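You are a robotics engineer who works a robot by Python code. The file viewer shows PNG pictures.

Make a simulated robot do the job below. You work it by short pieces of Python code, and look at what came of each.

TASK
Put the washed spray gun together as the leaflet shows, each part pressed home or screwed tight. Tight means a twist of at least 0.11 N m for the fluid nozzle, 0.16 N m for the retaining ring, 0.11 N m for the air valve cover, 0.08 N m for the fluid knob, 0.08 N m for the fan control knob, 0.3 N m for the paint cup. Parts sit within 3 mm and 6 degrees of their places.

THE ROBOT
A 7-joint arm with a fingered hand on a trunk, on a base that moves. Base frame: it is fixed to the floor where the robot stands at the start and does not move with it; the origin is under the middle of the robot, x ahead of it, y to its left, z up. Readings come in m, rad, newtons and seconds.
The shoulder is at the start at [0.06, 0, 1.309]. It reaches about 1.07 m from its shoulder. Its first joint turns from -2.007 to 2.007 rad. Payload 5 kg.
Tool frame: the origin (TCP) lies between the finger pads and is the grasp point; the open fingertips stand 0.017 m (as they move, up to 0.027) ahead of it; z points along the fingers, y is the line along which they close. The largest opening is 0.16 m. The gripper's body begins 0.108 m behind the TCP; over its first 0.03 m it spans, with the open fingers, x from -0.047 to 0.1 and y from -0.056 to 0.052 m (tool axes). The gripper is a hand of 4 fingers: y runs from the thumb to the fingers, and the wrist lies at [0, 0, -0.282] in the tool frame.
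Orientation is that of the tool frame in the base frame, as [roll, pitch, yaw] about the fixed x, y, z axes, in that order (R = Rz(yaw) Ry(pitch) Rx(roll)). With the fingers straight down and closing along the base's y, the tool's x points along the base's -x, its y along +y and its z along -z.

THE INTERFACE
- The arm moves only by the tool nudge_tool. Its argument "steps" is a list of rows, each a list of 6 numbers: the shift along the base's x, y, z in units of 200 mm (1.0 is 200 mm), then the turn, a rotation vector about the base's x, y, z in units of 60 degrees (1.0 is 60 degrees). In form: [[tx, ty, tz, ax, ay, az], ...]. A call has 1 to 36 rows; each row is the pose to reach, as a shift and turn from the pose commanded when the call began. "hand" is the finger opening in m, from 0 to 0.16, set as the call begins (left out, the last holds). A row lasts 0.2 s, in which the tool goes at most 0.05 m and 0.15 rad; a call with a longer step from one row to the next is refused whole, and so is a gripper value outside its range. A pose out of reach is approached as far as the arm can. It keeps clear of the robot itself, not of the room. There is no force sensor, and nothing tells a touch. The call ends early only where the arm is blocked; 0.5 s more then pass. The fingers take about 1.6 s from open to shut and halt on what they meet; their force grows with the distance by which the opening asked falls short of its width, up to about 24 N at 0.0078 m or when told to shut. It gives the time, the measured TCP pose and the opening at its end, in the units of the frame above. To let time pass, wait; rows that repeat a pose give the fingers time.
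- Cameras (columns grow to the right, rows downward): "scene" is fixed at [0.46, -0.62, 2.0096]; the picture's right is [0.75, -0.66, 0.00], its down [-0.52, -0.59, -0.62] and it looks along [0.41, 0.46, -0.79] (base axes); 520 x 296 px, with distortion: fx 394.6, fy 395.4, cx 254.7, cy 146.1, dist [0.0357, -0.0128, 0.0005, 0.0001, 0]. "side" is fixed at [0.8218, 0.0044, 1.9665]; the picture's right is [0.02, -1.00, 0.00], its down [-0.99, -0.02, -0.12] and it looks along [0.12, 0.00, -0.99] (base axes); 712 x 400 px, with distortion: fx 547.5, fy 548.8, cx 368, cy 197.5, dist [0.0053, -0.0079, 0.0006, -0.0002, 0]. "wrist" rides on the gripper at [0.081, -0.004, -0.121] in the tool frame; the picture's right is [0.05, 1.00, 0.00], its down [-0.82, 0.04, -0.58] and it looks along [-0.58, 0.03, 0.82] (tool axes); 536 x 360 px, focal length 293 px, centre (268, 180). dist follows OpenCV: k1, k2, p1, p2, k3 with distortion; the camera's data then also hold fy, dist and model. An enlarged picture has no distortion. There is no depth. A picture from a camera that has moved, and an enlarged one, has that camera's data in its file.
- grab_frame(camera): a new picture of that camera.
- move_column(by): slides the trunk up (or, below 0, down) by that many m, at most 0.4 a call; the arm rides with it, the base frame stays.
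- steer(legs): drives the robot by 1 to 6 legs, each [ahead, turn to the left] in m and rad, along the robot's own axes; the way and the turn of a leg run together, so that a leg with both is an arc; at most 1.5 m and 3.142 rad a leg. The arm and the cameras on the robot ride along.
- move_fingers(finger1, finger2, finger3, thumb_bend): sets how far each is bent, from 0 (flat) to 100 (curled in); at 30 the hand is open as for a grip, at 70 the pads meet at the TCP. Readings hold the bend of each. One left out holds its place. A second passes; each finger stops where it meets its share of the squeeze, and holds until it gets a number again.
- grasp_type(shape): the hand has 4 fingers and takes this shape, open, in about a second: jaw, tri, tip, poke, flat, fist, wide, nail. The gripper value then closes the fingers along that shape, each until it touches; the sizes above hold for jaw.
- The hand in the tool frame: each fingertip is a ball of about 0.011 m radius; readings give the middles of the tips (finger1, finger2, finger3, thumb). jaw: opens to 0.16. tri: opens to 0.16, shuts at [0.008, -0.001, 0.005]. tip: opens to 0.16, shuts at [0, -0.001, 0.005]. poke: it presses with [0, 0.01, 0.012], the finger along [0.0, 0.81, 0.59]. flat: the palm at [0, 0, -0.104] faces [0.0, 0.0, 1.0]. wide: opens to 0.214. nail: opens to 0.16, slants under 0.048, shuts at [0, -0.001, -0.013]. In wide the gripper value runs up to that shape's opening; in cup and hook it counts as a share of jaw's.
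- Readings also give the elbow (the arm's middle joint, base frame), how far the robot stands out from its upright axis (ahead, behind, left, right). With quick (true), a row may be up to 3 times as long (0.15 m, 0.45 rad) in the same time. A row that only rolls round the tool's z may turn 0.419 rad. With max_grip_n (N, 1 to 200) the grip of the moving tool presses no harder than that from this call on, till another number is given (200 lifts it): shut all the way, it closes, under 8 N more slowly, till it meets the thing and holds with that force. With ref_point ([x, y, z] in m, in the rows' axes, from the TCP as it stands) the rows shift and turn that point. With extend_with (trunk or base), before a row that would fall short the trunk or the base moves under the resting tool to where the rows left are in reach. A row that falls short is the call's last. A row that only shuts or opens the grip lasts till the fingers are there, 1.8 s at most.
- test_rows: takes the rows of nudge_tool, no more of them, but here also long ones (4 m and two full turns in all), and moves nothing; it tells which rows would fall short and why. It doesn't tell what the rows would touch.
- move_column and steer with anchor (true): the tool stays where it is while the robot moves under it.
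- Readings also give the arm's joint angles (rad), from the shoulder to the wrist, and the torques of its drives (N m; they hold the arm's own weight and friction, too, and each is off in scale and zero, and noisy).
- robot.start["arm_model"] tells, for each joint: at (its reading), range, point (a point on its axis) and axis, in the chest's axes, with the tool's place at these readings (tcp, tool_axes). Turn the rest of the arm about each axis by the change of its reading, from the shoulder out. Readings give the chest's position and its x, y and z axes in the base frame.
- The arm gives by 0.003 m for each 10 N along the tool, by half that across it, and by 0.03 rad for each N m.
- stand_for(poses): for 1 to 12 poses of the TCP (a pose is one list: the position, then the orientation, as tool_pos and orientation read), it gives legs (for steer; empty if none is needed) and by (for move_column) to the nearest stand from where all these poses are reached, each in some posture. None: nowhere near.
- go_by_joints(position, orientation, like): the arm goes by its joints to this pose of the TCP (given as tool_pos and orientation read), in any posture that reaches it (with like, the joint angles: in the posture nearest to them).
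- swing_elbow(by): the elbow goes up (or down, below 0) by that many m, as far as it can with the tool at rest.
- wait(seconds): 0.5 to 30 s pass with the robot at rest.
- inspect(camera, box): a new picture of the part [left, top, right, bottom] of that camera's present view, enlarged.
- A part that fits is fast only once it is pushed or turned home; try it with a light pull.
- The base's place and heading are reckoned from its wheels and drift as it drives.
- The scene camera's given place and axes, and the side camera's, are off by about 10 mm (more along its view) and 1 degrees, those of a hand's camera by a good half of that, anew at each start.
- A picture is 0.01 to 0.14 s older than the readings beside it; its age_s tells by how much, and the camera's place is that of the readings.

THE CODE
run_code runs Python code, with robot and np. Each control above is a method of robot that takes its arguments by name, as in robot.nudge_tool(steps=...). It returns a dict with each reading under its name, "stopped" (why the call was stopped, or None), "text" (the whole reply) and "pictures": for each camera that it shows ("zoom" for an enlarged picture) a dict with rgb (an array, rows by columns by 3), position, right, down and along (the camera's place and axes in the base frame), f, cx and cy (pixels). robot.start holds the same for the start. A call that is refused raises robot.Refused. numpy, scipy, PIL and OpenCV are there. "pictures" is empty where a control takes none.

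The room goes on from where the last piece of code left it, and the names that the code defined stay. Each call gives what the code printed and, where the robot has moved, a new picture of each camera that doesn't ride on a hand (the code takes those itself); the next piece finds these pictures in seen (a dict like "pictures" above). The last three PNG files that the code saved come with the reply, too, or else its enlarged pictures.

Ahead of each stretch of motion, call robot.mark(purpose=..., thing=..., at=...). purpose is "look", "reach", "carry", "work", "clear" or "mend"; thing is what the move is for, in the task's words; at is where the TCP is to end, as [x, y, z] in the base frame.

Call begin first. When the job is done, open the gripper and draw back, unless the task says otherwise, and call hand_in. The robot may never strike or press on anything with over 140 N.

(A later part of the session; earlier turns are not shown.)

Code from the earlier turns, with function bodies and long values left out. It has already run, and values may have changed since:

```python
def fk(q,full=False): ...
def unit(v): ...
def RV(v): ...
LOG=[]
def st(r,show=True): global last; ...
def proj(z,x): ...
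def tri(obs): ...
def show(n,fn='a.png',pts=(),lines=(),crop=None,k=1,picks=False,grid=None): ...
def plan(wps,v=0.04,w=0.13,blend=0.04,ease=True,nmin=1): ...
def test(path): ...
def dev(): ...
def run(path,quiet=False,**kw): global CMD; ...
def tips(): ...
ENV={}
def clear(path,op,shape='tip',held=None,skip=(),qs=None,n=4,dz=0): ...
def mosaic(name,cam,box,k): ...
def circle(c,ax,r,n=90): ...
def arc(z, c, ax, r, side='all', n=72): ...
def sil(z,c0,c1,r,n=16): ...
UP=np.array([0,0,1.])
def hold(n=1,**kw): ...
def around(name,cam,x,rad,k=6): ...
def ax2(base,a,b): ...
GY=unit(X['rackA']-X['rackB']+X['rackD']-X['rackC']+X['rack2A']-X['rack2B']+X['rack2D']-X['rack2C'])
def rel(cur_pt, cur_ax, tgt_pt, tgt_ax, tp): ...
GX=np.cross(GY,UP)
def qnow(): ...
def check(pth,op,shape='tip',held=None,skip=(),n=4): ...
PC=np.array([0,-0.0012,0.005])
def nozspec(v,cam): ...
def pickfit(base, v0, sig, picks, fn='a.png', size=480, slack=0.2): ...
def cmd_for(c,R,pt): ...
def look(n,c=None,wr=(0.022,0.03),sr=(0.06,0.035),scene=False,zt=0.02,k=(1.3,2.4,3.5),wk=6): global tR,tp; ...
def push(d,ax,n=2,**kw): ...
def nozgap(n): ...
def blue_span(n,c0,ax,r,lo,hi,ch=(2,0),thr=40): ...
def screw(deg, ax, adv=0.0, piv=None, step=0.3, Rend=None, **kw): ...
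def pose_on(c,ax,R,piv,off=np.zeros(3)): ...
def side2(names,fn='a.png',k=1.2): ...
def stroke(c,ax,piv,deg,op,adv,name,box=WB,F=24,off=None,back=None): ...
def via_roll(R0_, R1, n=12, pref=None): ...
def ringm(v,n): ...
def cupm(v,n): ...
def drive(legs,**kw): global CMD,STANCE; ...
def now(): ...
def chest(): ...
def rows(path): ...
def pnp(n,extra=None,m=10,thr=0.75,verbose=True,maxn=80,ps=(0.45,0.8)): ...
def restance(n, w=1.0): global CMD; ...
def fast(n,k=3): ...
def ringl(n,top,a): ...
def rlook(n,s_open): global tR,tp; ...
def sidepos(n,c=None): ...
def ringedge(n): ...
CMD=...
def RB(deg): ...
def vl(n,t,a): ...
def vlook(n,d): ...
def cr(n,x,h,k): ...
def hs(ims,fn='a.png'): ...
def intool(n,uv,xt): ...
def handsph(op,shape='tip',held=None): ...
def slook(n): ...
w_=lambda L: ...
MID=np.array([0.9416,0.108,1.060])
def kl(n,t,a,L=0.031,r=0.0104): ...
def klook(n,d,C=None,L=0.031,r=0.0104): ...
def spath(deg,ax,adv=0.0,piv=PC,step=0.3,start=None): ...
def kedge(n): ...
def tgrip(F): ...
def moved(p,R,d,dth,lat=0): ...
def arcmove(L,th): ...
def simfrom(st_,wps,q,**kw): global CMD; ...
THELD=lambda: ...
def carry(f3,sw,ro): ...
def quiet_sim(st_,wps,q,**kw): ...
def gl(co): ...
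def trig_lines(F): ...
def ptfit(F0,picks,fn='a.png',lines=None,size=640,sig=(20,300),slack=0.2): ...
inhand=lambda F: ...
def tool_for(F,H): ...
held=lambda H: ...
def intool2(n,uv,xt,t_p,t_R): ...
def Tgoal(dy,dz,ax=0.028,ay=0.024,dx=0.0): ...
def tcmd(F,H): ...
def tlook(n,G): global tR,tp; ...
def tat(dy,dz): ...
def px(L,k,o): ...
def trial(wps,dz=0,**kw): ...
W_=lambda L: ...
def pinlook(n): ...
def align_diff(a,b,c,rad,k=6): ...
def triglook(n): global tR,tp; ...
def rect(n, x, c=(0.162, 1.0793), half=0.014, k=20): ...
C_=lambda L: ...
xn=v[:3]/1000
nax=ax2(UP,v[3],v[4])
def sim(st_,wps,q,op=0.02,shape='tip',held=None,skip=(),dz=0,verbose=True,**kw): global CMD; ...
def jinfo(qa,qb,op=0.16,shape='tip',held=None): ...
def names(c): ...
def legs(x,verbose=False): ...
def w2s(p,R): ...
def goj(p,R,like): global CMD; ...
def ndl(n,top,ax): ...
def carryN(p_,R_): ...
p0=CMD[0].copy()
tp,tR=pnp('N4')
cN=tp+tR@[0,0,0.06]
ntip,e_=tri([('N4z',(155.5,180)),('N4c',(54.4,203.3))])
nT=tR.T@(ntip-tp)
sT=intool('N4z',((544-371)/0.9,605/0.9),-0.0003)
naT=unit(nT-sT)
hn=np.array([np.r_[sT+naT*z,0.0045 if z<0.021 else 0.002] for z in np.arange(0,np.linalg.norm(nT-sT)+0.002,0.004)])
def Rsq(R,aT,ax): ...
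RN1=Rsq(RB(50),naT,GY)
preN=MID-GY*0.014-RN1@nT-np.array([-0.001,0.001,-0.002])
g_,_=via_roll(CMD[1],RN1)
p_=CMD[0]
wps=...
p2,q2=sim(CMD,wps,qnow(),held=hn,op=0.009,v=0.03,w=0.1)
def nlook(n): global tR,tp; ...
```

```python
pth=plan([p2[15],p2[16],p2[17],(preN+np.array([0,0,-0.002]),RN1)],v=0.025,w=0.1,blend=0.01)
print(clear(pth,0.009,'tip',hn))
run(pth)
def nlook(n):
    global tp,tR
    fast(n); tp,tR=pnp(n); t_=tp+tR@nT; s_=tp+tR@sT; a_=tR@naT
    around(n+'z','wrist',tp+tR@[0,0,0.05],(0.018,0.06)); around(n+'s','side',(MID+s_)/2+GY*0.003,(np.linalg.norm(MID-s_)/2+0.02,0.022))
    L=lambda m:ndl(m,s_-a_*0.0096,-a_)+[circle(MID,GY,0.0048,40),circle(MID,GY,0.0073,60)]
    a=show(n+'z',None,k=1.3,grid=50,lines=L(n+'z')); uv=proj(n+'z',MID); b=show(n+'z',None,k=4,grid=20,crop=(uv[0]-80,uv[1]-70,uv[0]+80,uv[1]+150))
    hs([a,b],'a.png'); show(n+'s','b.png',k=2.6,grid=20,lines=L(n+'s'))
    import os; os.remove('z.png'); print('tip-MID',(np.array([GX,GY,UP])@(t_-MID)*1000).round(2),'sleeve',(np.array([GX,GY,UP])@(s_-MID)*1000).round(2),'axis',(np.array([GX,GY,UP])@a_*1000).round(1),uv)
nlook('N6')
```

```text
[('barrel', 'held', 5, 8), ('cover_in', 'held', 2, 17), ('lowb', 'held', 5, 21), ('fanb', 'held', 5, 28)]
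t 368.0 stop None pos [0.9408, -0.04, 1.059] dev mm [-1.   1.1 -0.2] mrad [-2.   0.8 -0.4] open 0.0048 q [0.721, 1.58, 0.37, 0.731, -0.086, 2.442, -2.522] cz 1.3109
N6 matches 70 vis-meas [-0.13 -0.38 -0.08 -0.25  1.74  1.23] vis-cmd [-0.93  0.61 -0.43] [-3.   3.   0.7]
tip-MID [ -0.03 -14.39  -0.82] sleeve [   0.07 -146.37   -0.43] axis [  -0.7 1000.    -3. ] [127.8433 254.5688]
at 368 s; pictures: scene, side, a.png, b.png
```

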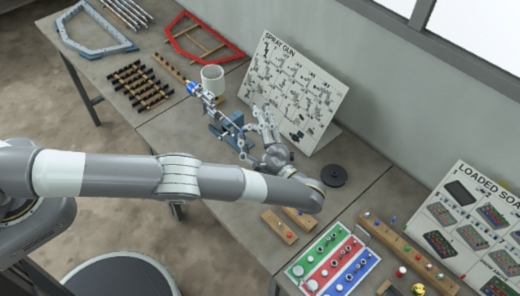

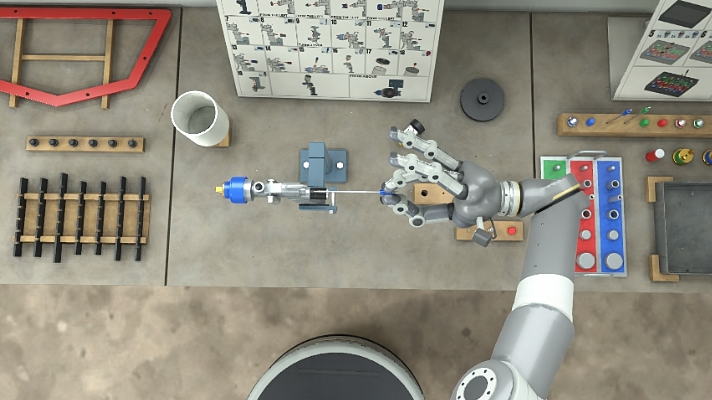

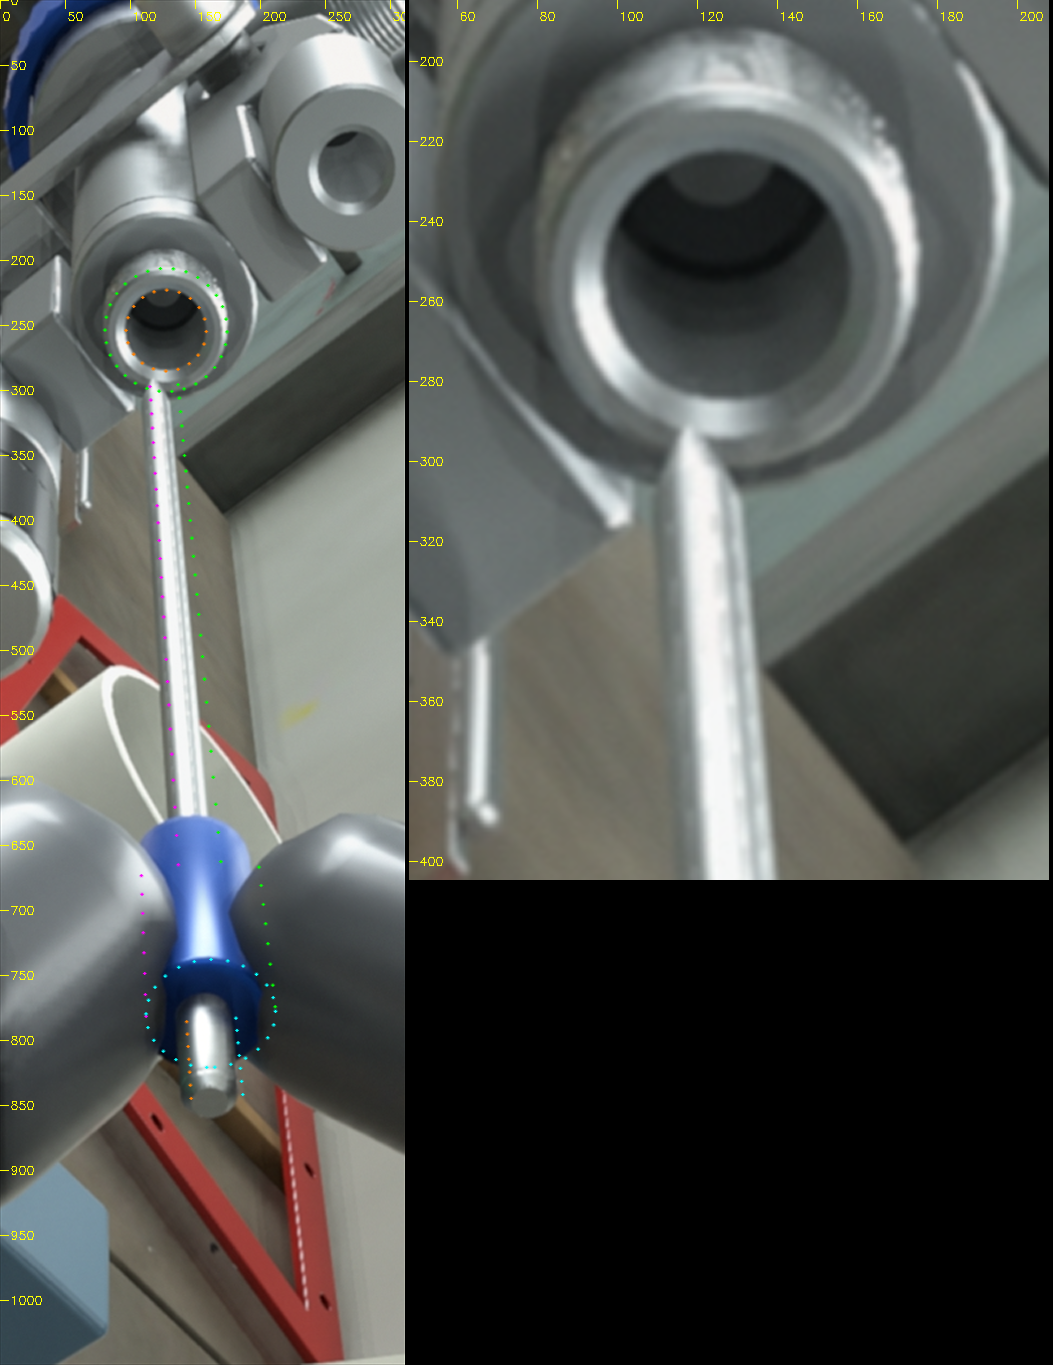

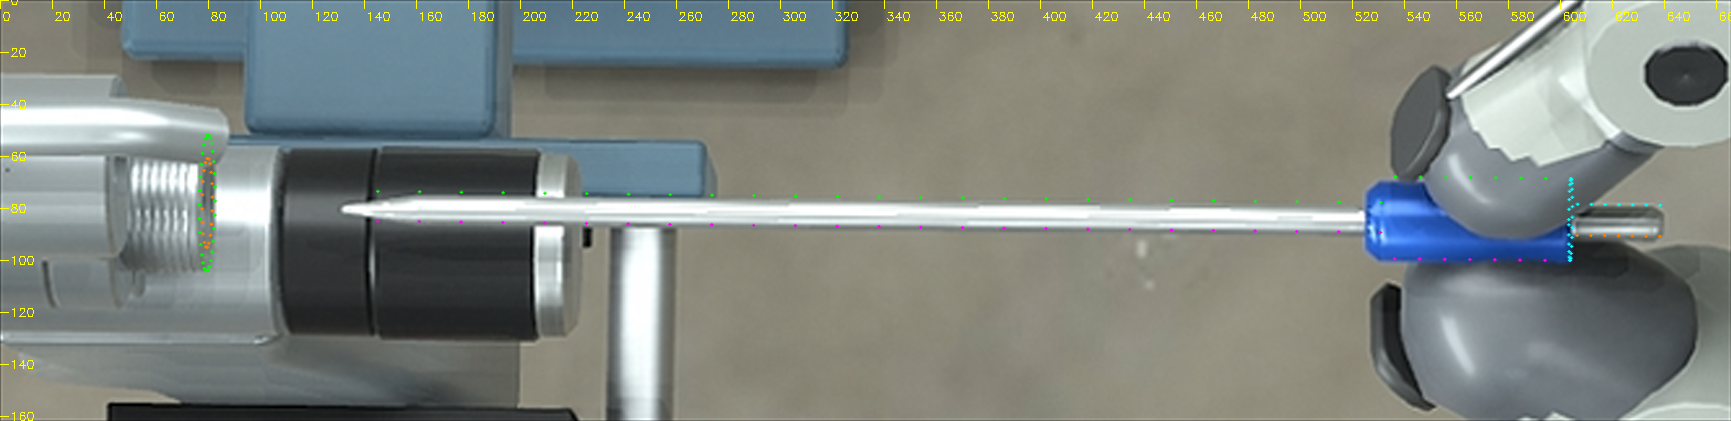

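```python
Wz=lambda L:px([(u-409,v) for u,v in L],4,(127.84-80,254.57-70)); W1=lambda L:px(L,1.3,(0,0)); S_=lambda L:px(L,2.6,(0,0))
picks={'N6z':(1,[(('p',0),Wz([(690,424)])),(lambda v:('s',8,110,v[5]),Wz([(659,520),(741,520),(668,700),(758,700),(680,860),(772,860)])+W1([(167,800),(207,800)])),
                 (lambda v:('s',v[6],v[6]+9,1.72),W1([(177,1050),(232,1050)])),(lambda v:('a',v[6],4.4,'near'),W1([(205,957),(172,968),(238,968)])),(lambda v:('p',v[6]+9.6),W1([(208,1101)]))]),
       'N6s':(1,[(('p',0),S_([(340,208)])),(lambda v:('s',8,110,v[5]),S_([(450,197),(450,221),(900,202),(900,227),(1340,207),(1340,233)])),
                 (lambda v:('p',v[6]+9.6),S_([(1663,222)])),(lambda v:('s',v[6]-20,v[6],4.4),S_([(1390,182),(1390,261),(1560,263)]))])}
v=pickfit(GY,np.r_[(tp+tR@nT)*1000,0,0,1.4,132],np.array([3,3,3,50,50,0.5,3]),picks,size=700)
ntip=v[:3]/1000; na=ax2(GY,v[3],v[4]); nT=tR.T@(ntip-tp); naT=tR.T@na; sT=nT-naT*v[6]/1000
print('tip-MID',np.array([GX,GY,UP])@(ntip-MID)*1000,'axis',np.array([GX,GY,UP])@na*1000,nT*1000,sT*1000)
print('port',tri([('N6z',Wz([(727,270)])[0]),('N6s',S_([(208,204)])[0])]),MID)
```

```text
fit [ 941.4    93.89 1058.12    0.7    -8.21    1.49  132.65] sd [0.13 0.28 0.12 0.92 0.77 0.03 0.25] slack [-0.02 -0.01 -0.03 -0.17] 
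 res [-0.6  0.1 -0.2  0.1  0.3 -0.1 -0.2 -0.   0.1 -1.3  1.6 -0.7 -2.7  0.3 -0.4 -0.5  2.3 -0.   0.   0.6 -0.8  0.5 -0.6  0.4 -0.3 -0.  -0.7  0.9 -0.2 -0.2]
tip-MID [ -0.2948 -14.1132  -1.881 ] axis [  0.6981 999.9659  -8.2142] [ -0.4363  -6.58   130.884 ] [-0.1836  0.8011 -1.5583]
port (array([0.9413, 0.1079, 1.0602]), array([0.04, 0.18])) [0.9416 0.108  1.06  ]
at 368 s; pictures: a.png
```

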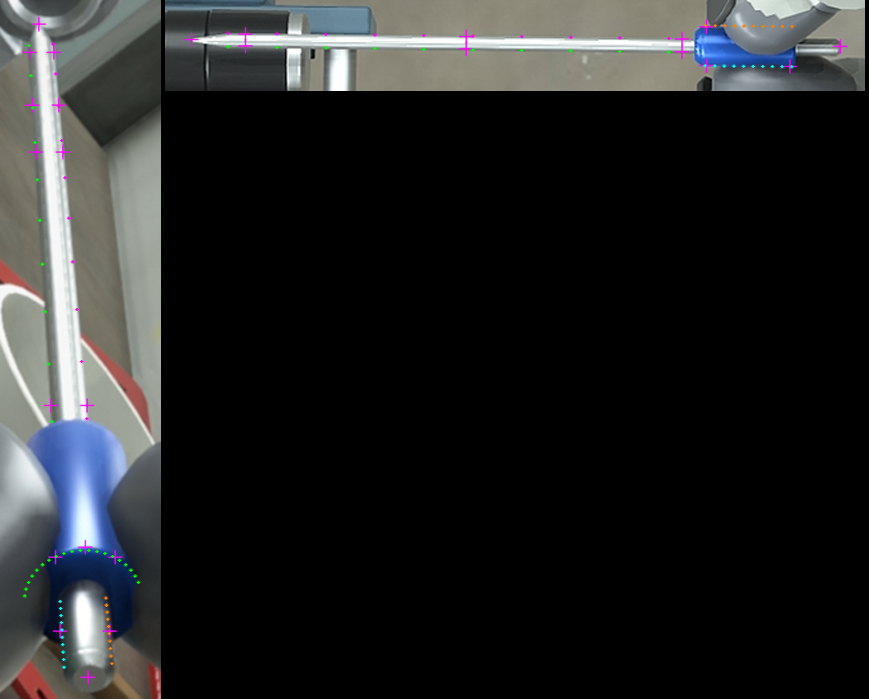

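```python
MID=np.array([0.9414,0.108,1.0602])
robot.mark(purpose='work',thing='needle',at=[0.9414,0.091,1.06])
c_,R_=rel(ntip,na,MID-GY*0.005,GY,tp)
run([((CMD[0]+c_)/2,R_),(c_,R_),(c_+GY*0.007,R_),(c_+GY*0.013,R_)])
nlook('N7')
```

```text
t 369.2 stop None pos [0.9421, -0.0173, 1.0603] dev mm [0.2 1.7 0.1] mrad [-4.1 -3.2 -0. ] open 0.0048 q [0.712, 1.536, 0.365, 0.834, -0.007, 2.353, -2.505] cz 1.3109
N7 matches 56 vis-meas [-0.12 -0.32 -0.   -0.87  0.48  0.54] vis-cmd [-0.86  0.51  0.24] [-4.1 -1.7  0.5]
tip-MID [0.1  7.9  0.52] sleeve [   0.07 -124.75    0.68] axis [   0.2 1000.    -1.1] [116.8723 309.9537]
at 369 s; pictures: scene, side, a.png, b.png
```

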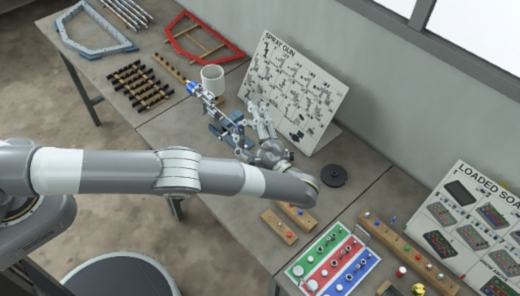

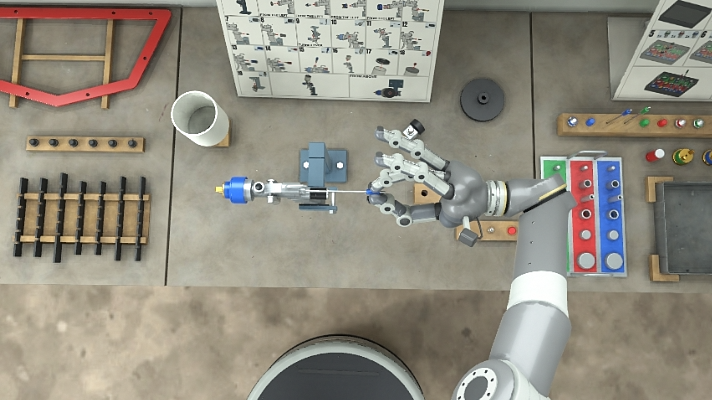

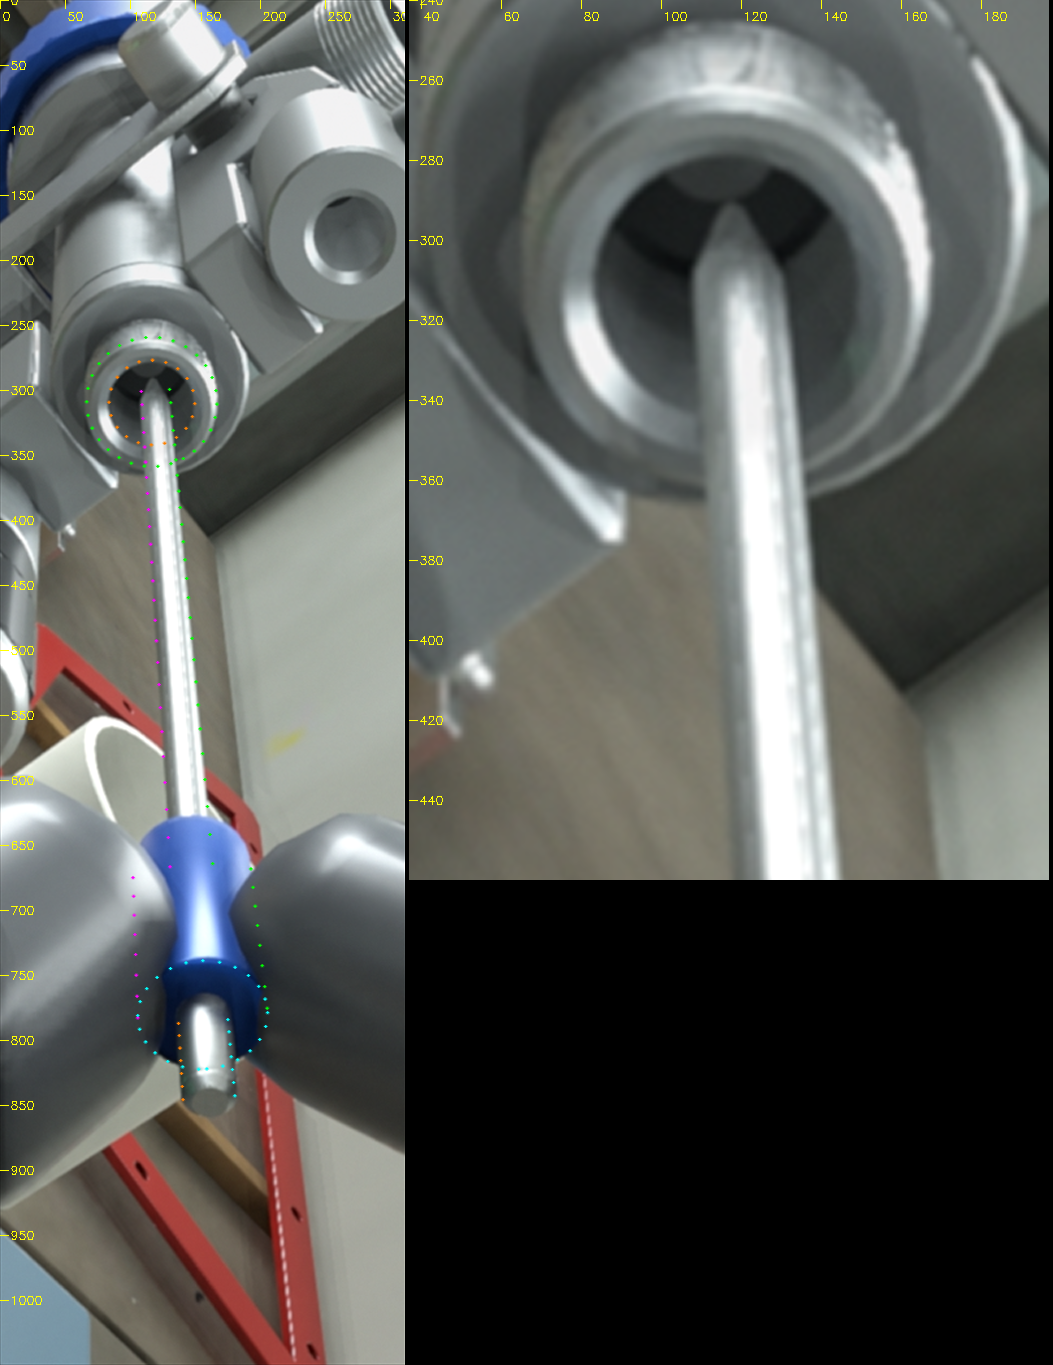

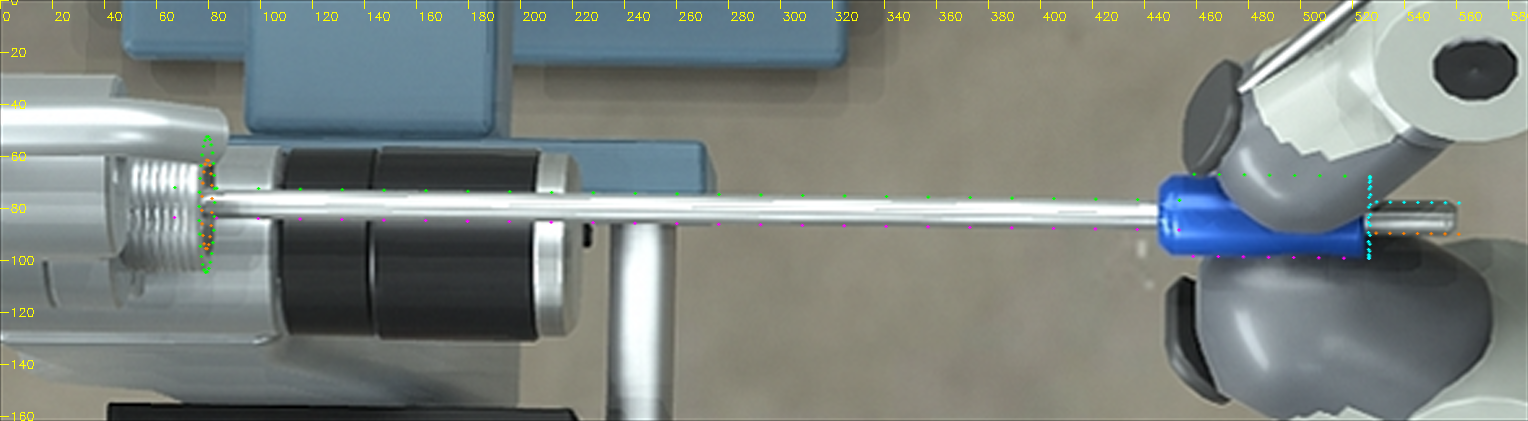

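```python
p0=CMD[0]-UP*0.0004
run([(p0+GY*d*1e-3,CMD[1]) for d in(4,8,13,19,26,35)])
nlook('N8')
```

```text
t 370.8 stop None pos [0.9429, 0.0153, 1.0587] dev mm [ 1.1 -0.7 -1.1] mrad [-4.9 -2.2  0.6] open 0.0048 q [0.688, 1.491, 0.358, 0.951, 0.089, 2.234, -2.478] cz 1.3109
N8 matches 46 vis-meas [-0.71 -0.17 -0.11 -0.52  0.23  0.48] vis-cmd [-0.22 -0.97 -0.66] [-4.8 -1.8  0.7]
tip-MID [ 0.7  41.41 -0.87] sleeve [  0.7  -91.23  -0.63] axis [   0.  1000.    -1.8] [128.2123 386.5602]
at 371 s; pictures: scene, side, a.png, b.png
```

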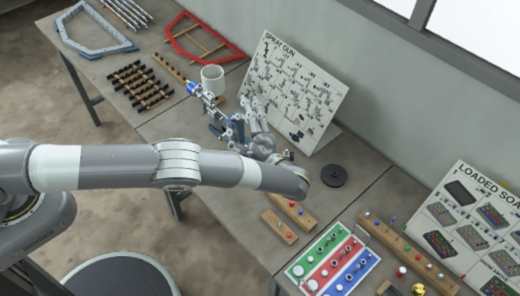

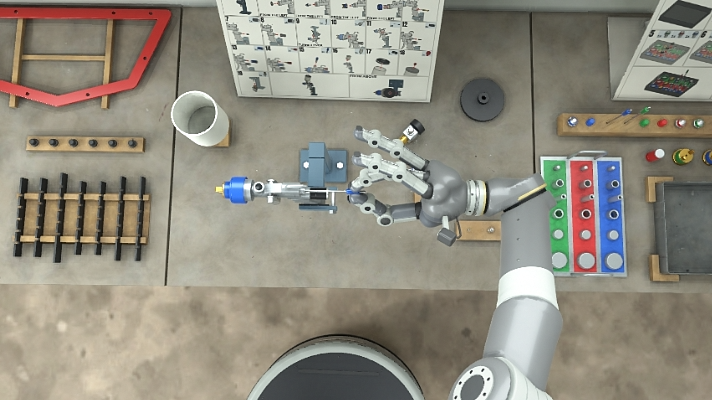

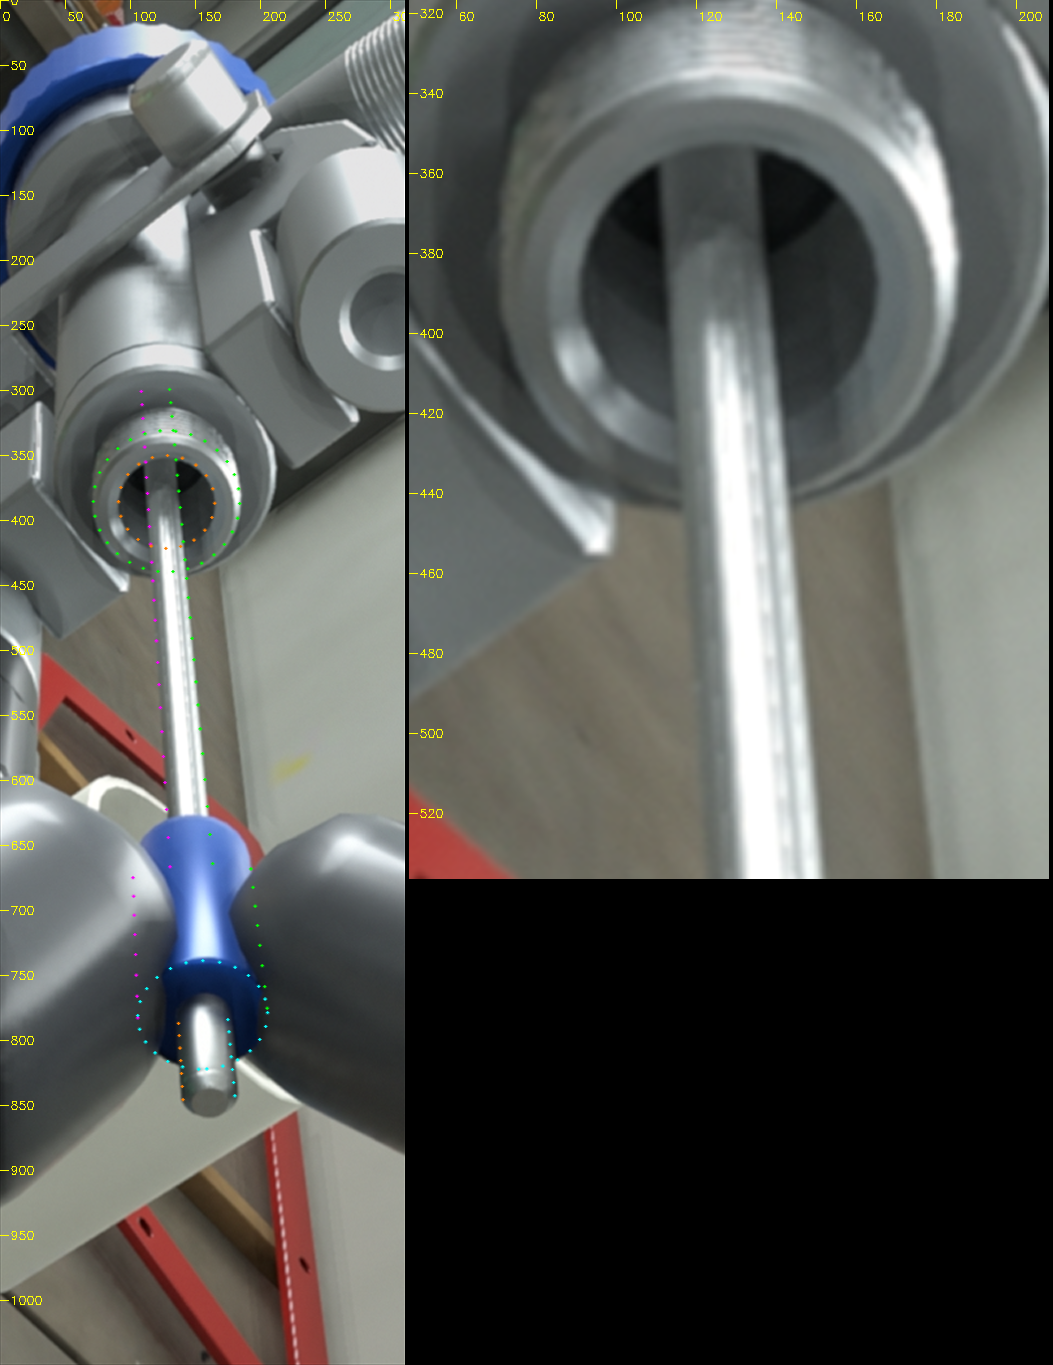

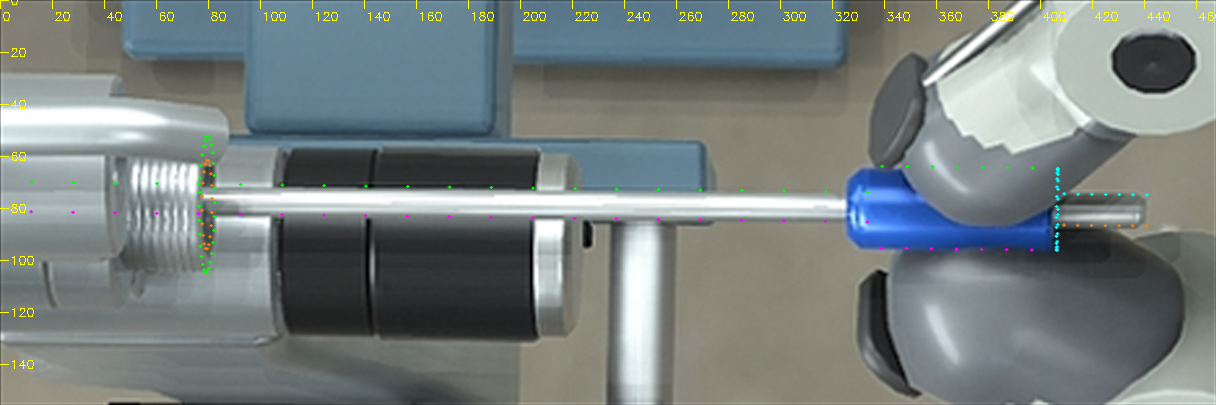

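```python
st0=(CMD[0]-GX*0.0005+UP*0.0005,CMD[1])
pth=spath(35,GY,adv=48,piv=sT,step=0.11,start=st0); pth+=[(pth[-1][0]+GY*d*1e-3,pth[-1][1]) for d in(7,13,17)]
check(pth,0.009,'tip',held=np.array([[0,0,0,0.001]]))
run(pth)
nlook('N9')
```

```text
9 every row is in reach ik 0.0001 minmargin [1.28 1.24 2.24 0.96 2.49 0.64 0.61] qend [ 0.52  1.36  0.15  1.18  0.37  2.15 -1.98]
   [('barrel', 'thumb', 8, 6), ('cover_in', 'thumb', 8, 9), ('lowb', 'thumb', 8, 13), ('fanb', 'f2', 8, 22)]
t 372.9 stop None pos [0.9426, 0.0826, 1.0602] dev mm [ 1.6  1.6 -0.5] mrad [ 3.  -3.  -0.6] open 0.0048 q [0.524, 1.354, 0.155, 1.187, 0.37, 2.15, -1.976] cz 1.3074
N9 matches 5 vis-meas [-0.66  0.37  0.23  0.49  0.33  0.57] vis-cmd [-0.07  1.21 -0.46] [ 3.4 -3.6  0.3]
tip-MID [  0.63 108.59   0.78] sleeve [  0.36 -24.05   0.06] axis [   2.  1000.     5.4] [141.2699 648.0845]
at 373 s; pictures: scene, side, a.png, b.png
```

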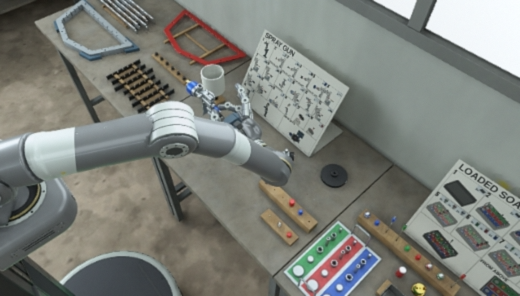

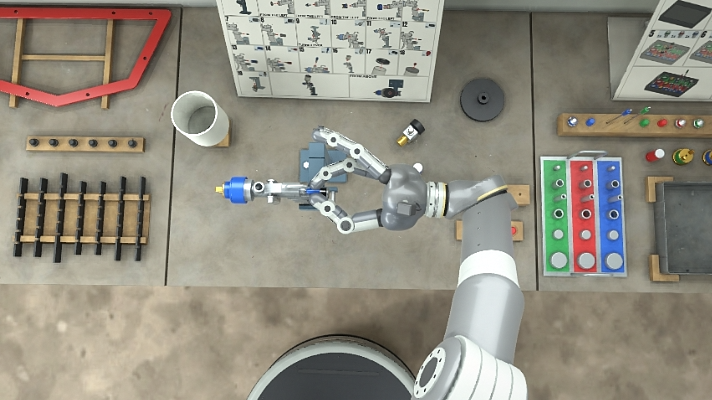

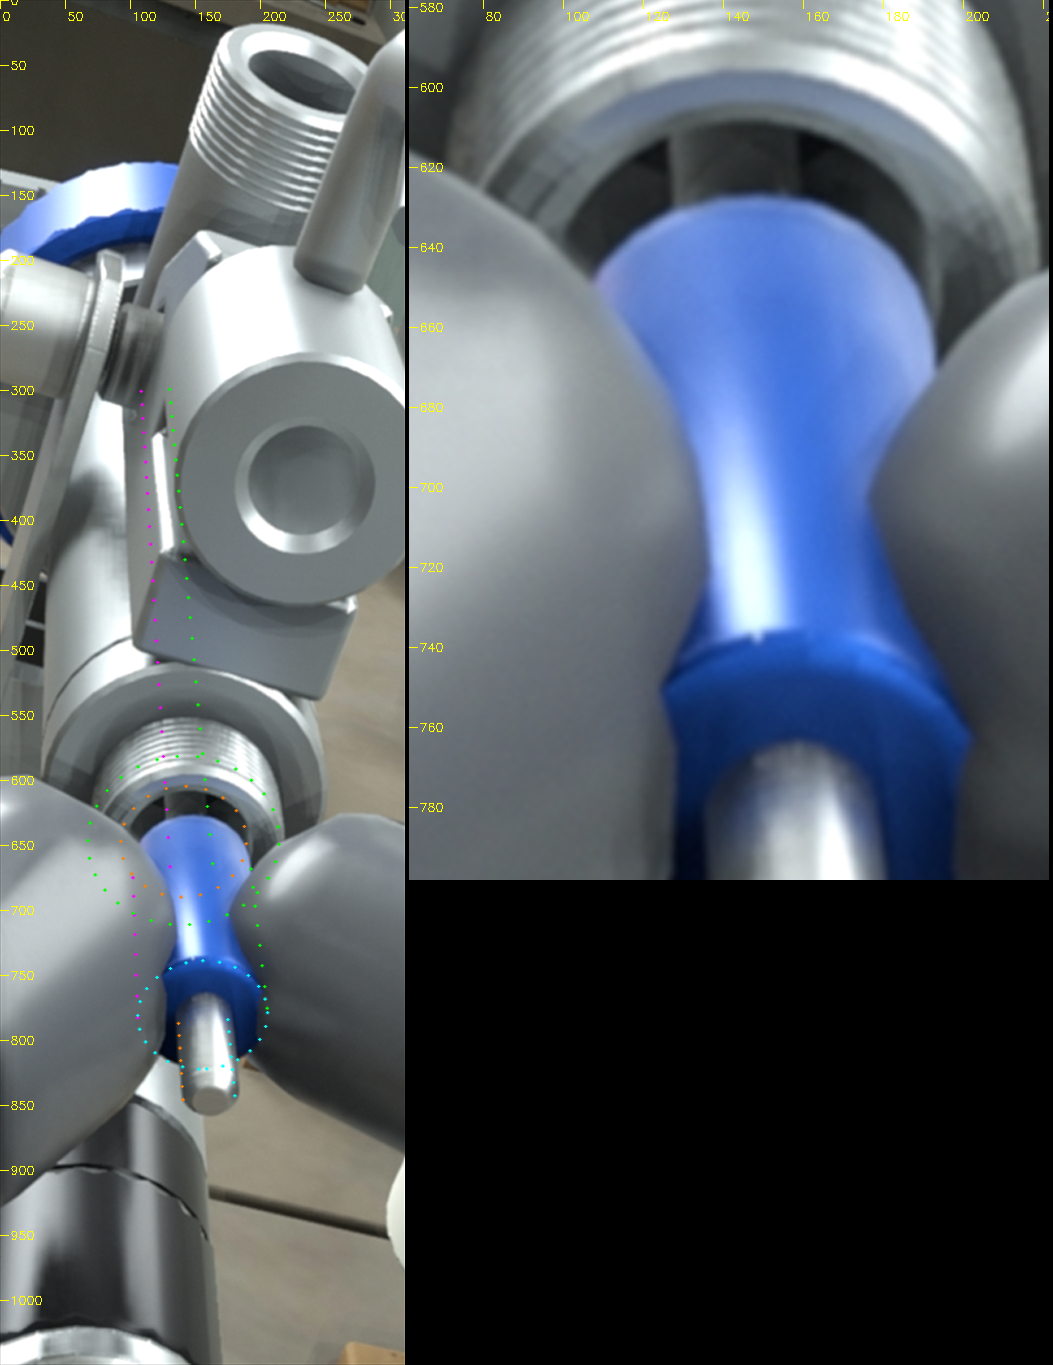

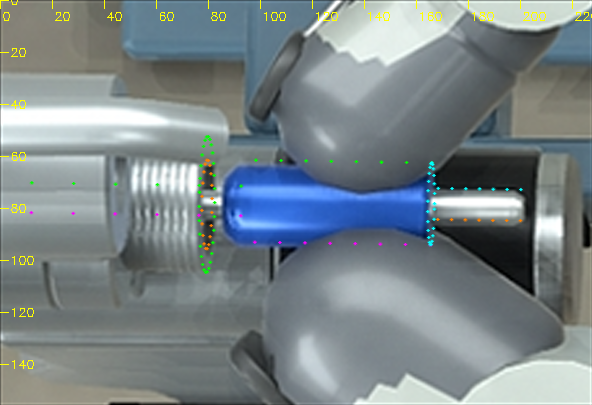

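```python
push(7,GY,n=3,quiet=True)
around('N10s','side',MID-GY*0.012,(0.035,0.022))
p0=CMD[0].copy()
run([(p0,CMD[1]),(p0-GY*0.002,CMD[1]),(p0-GY*0.009,CMD[1]),(p0-GY*0.0145,CMD[1])],hand=0.014)
def ndl2(n,rear,ax=None):
    ax=GY if ax is None else ax
    return sil(n,rear,rear+ax*0.02,0.0044,n=16)+sil(n,rear,rear-ax*0.0096,0.00172,n=14)+[arc(n,rear,ax,0.0044,n=50)]
def slook2(n,d):
    global tp,tR
    fast(n); tp,tR=pnp(n); around(n+'z','wrist',MID-GY*0.012,(0.018,0.026)); around(n+'s','side',MID-GY*0.012,(0.035,0.022))
    hs([show(n+'z',None,k=1.3,grid=50,lines=ndl2(n+'z',MID-GY*d)),show(n+'s',None,k=4,grid=20,lines=ndl2(n+'s',MID-GY*d))],'a.png')
    import os; os.remove('z.png'); print('pinch-MID',(np.array([GX,GY,UP])@(tp+tR@PC-MID)*1000).round(2)); tips()
slook2('N11',0.017); show('N10s','b.png',k=4,grid=20,lines=ndl2('N10s',MID-GY*0.017))
```

```text
t 375.9 stop None pos [0.9415, 0.0741, 1.0612] dev mm [0.5 0.6 0.5] mrad [-3.8  2.9 -2.7] open 0.0141 q [0.534, 1.354, 0.155, 1.176, 0.356, 2.155, -1.967] cz 1.3074
N11 matches 6 vis-meas [-0.85  0.51 -0.13  0.08  0.39  1.24] vis-cmd [-0.51  0.46  0.33] [-3.5  1.8 -0.3]
pinch-MID [ -1.7  -25.64   0.62]
tips [[0.0296, 0.1218, -0.0125], [-0.0005, 0.0169, 0.0059], [-0.0302, 0.121, -0.0112], [0.0007, -0.0208, 0.0041]] bend [3.0, 67.0, 4.0, 66.0] open 0.0141
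at 376 s; pictures: scene, side, a.png, b.png
```

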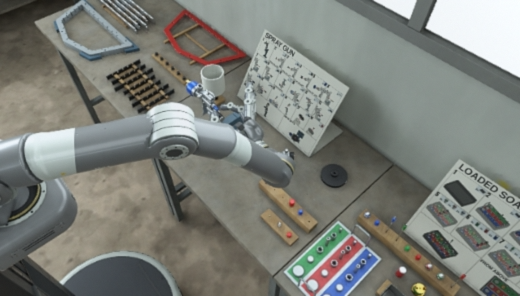

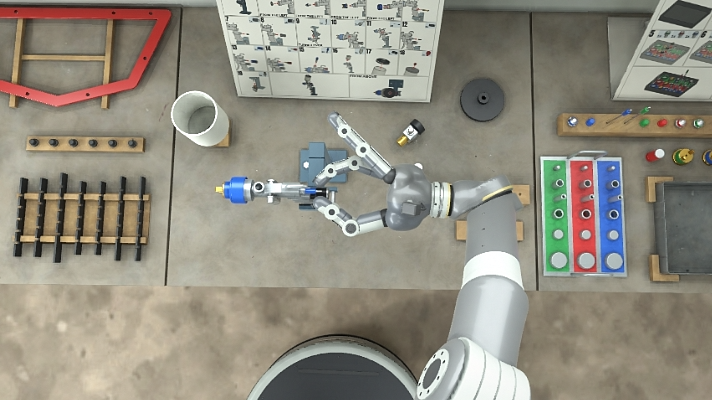

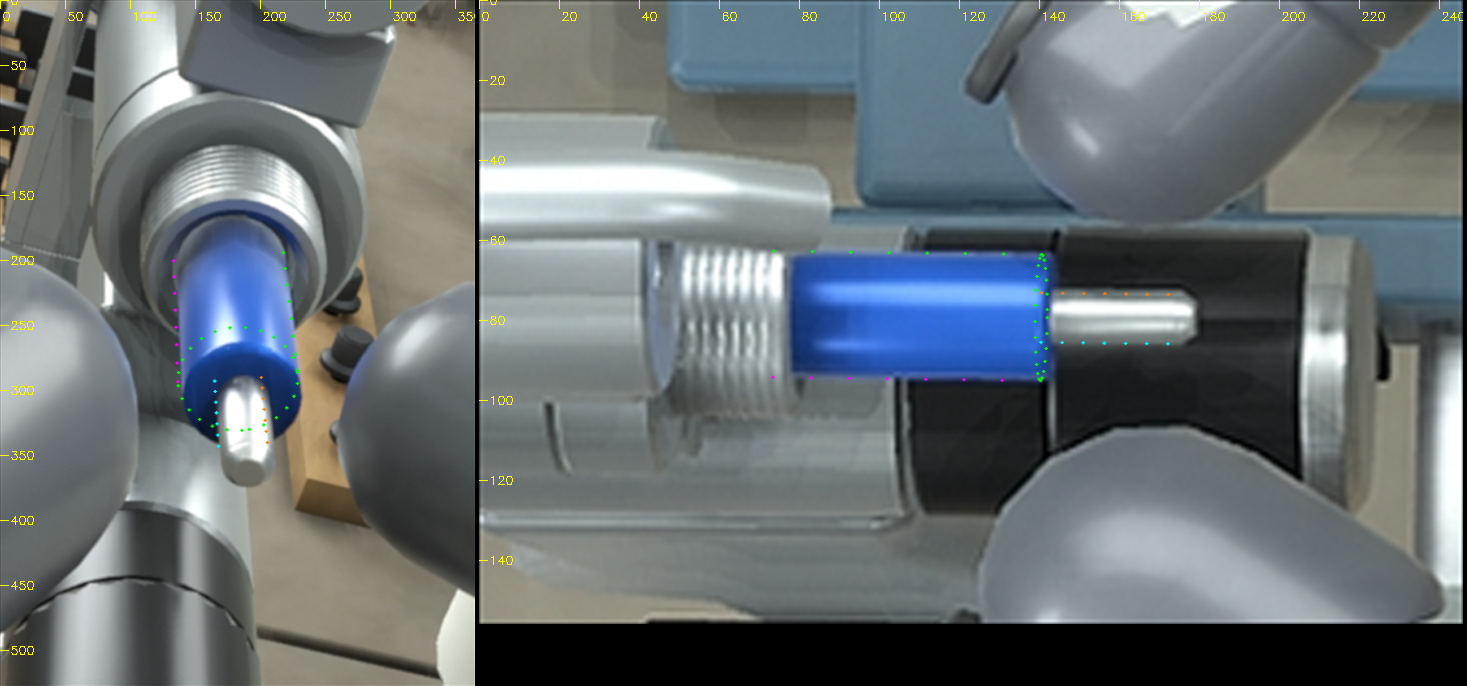

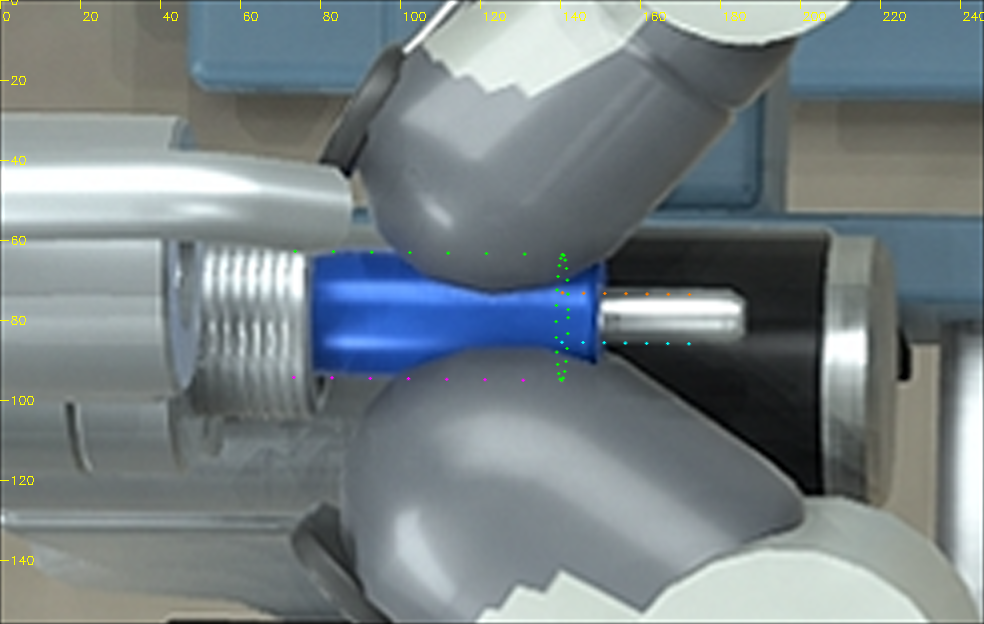

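```python
p0=CMD[0]+GX*0.0007-UP*0.0004
run([(p0,CMD[1])]*2,hand=0.0,max_grip_n=15,quiet=True)
t0=np.array(last['joint torques'])
run([(p0+GY*d*1e-3,CMD[1]) for d in(2,4.5,7,9)])
slook2('N12',0.0095); print(np.array(last['joint torques'])-t0)
```

```text
t 378.9 stop None pos [0.942, 0.0786, 1.0602] dev mm [ 0.3 -3.9 -0.1] mrad [-2.   1.9 -3.3] open 0.0003 q [0.517, 1.347, 0.136, 1.189, 0.377, 2.161, -1.977] cz 1.3057
N12 matches 5 vis-meas [-0.44  0.77  0.14  0.53  0.1   0.84] vis-cmd [-0.36 -3.83  0.52] [-2.   1.1 -2.8]
pinch-MID [ -0.86 -20.93   0.42]
tips [[0.0305, 0.0981, 0.0043], [0.0005, 0.0093, 0.0062], [-0.0298, 0.1078, -0.0007], [-0.0001, -0.0128, 0.0026]] bend [24.0, 71.0, 16.0, 69.0] open 0.0003
[-2.75  1.35  0.37  2.18 -0.7  -0.89  0.06]
at 379 s; pictures: scene, side, a.png
```

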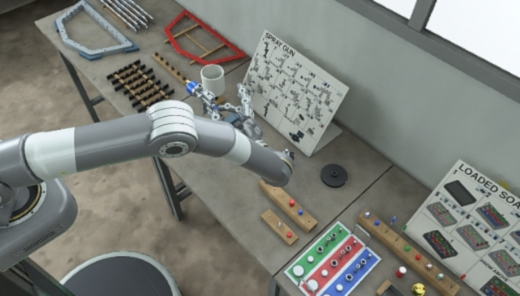

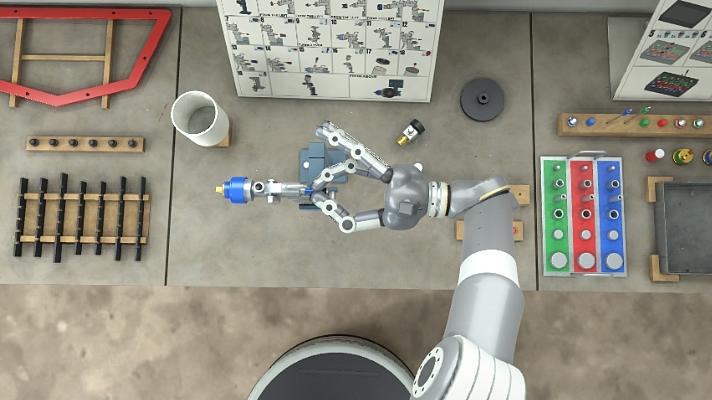

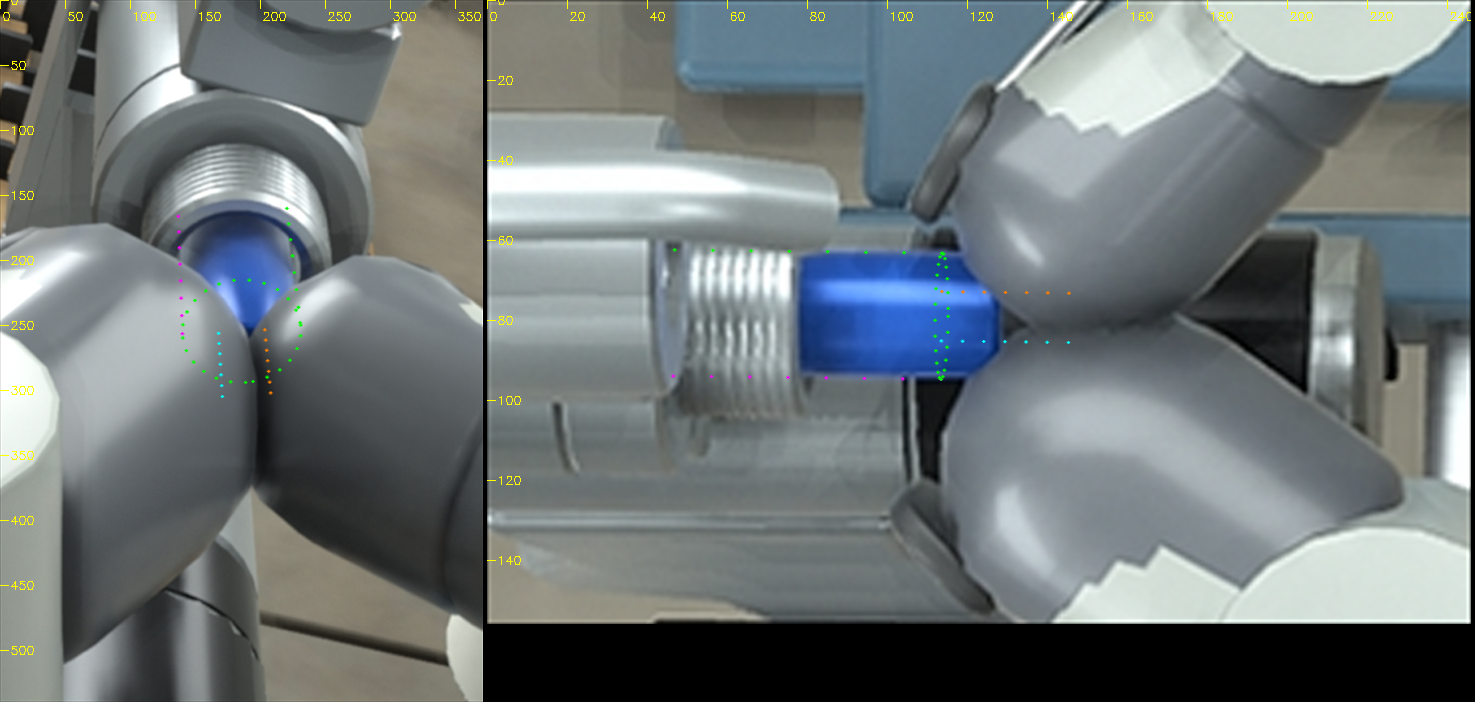

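```python
def force(tq,q=None):
    q=qnow() if q is None else q; pp,RR,pts,axs=fk(q,True); c,A=chest(); J=A@np.cross(axs,pp-pts).T
    F=np.linalg.lstsq(J.T,np.array(tq),rcond=None)[0]; return F.round(1),(np.array(tq)-J.T@F).round(2)
print(force(np.array(last['joint torques'])-t0))
for e in LOG[-7:]: print(e['clock'],e['tool_pos'],e['joint torques'])
mosaic('leaf12','side',[398,25,426,52],6); show('leaf12','a.png',k=6)
```

```text
(array([-3.3,  4.3, -1.1]), array([-0.2 , -0.44, -0.36,  0.35,  0.29, -0.49,  0.06]))
369.2 [0.9421, -0.0173, 1.0603] [0.82, -34.72, 3.12, -7.56, 1.33, 1.68, -0.17]
370.8 [0.9429, 0.0153, 1.0587] [0.1, -33.04, 3.26, -7.32, 1.41, 1.53, -0.15]
372.9 [0.9426, 0.0826, 1.0602] [0.97, -33.49, 1.54, -6.92, 1.17, 1.54, -0.23]
373.9 [0.9421, 0.0869, 1.0615] [-0.85, -32.48, 2.66, -6.59, 1.1, 1.78, -0.16]
375.9 [0.9415, 0.0741, 1.0612] [0.63, -33.37, 1.6, -6.57, 1.02, 1.61, -0.2]
377.6 [0.9414, 0.0734, 1.0609] [0.28, -31.35, 0.92, -6.85, 0.73, 1.14, -0.23]
378.9 [0.942, 0.0786, 1.0602] [-2.47, -30.0, 1.29, -4.67, 0.03, 0.25, -0.17]
at 379 s; pictures: a.png
```

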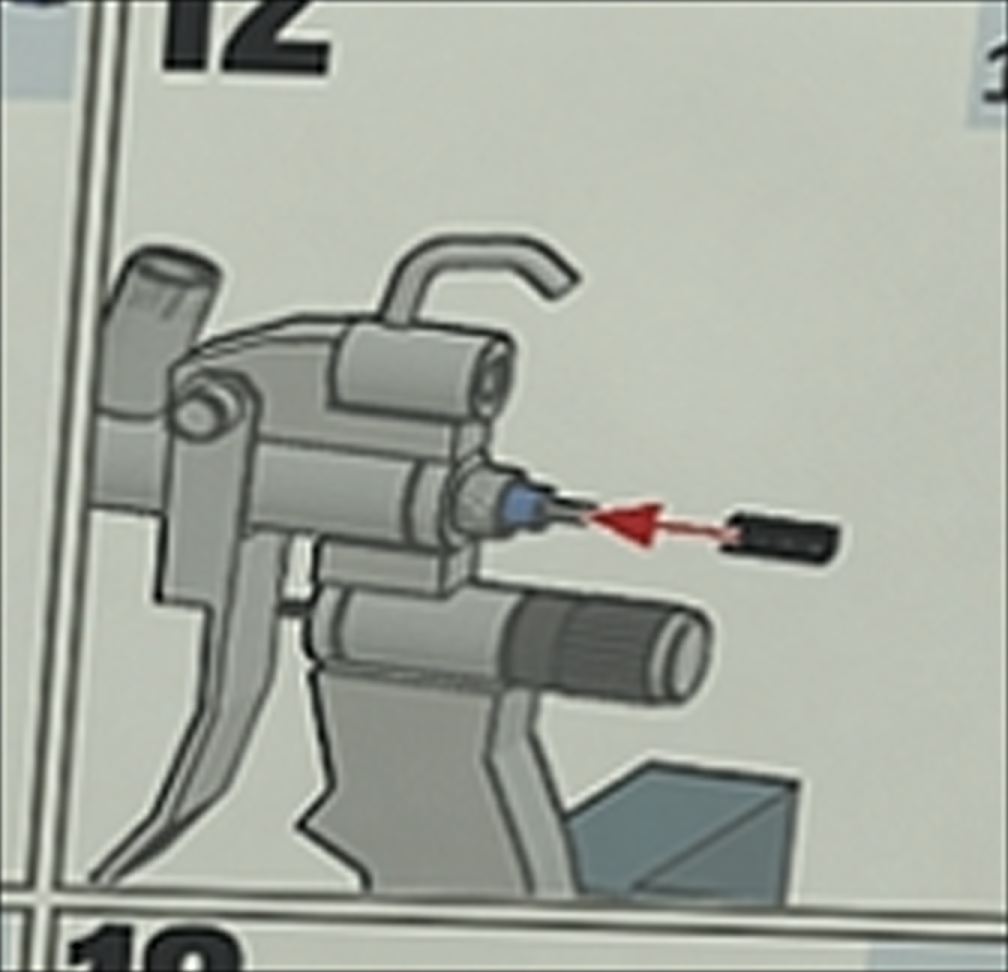

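```python
p0=CMD[0]+GX*0.001
run([(p0+GY*d*1e-3,CMD[1]) for d in(0.5,2,3.5,5)])
slook2('N13',0.0065); print(force(np.array(last['joint torques'])-np.array(LOG[-5]['joint torques'])),last['joint torques'])
```

```text
t 380.1 stop None pos [0.9422, 0.0846, 1.0622] dev mm [-0.5 -2.9  1.9] mrad [-2.   1.9 -3.3] open 0.0003 q [0.508, 1.342, 0.138, 1.199, 0.389, 2.149, -1.974] cz 1.3057
N13 matches 5 vis-meas [-0.73  0.17 -0.24 -0.01  0.73  0.55] vis-cmd [-1.06 -3.01  1.17] [-1.7  2.2 -2.8]
pinch-MID [ -0.56 -15.1    1.07]
tips [[0.0305, 0.0981, 0.0043], [0.0001, 0.008, 0.0063], [-0.0298, 0.1078, -0.0007], [-0.0001, -0.0128, 0.0026]] bend [24.0, 71.0, 16.0, 69.0] open 0.0003
(array([ 1.9,  1.4, -4.9]), array([-0.19, -0.13, -0.23, -0.13, -0.16,  0.05, -0.05])) [-1.89, -30.34, 1.7, -6.36, 0.58, 0.71, -0.21]
at 380 s; pictures: scene, side, a.png
```

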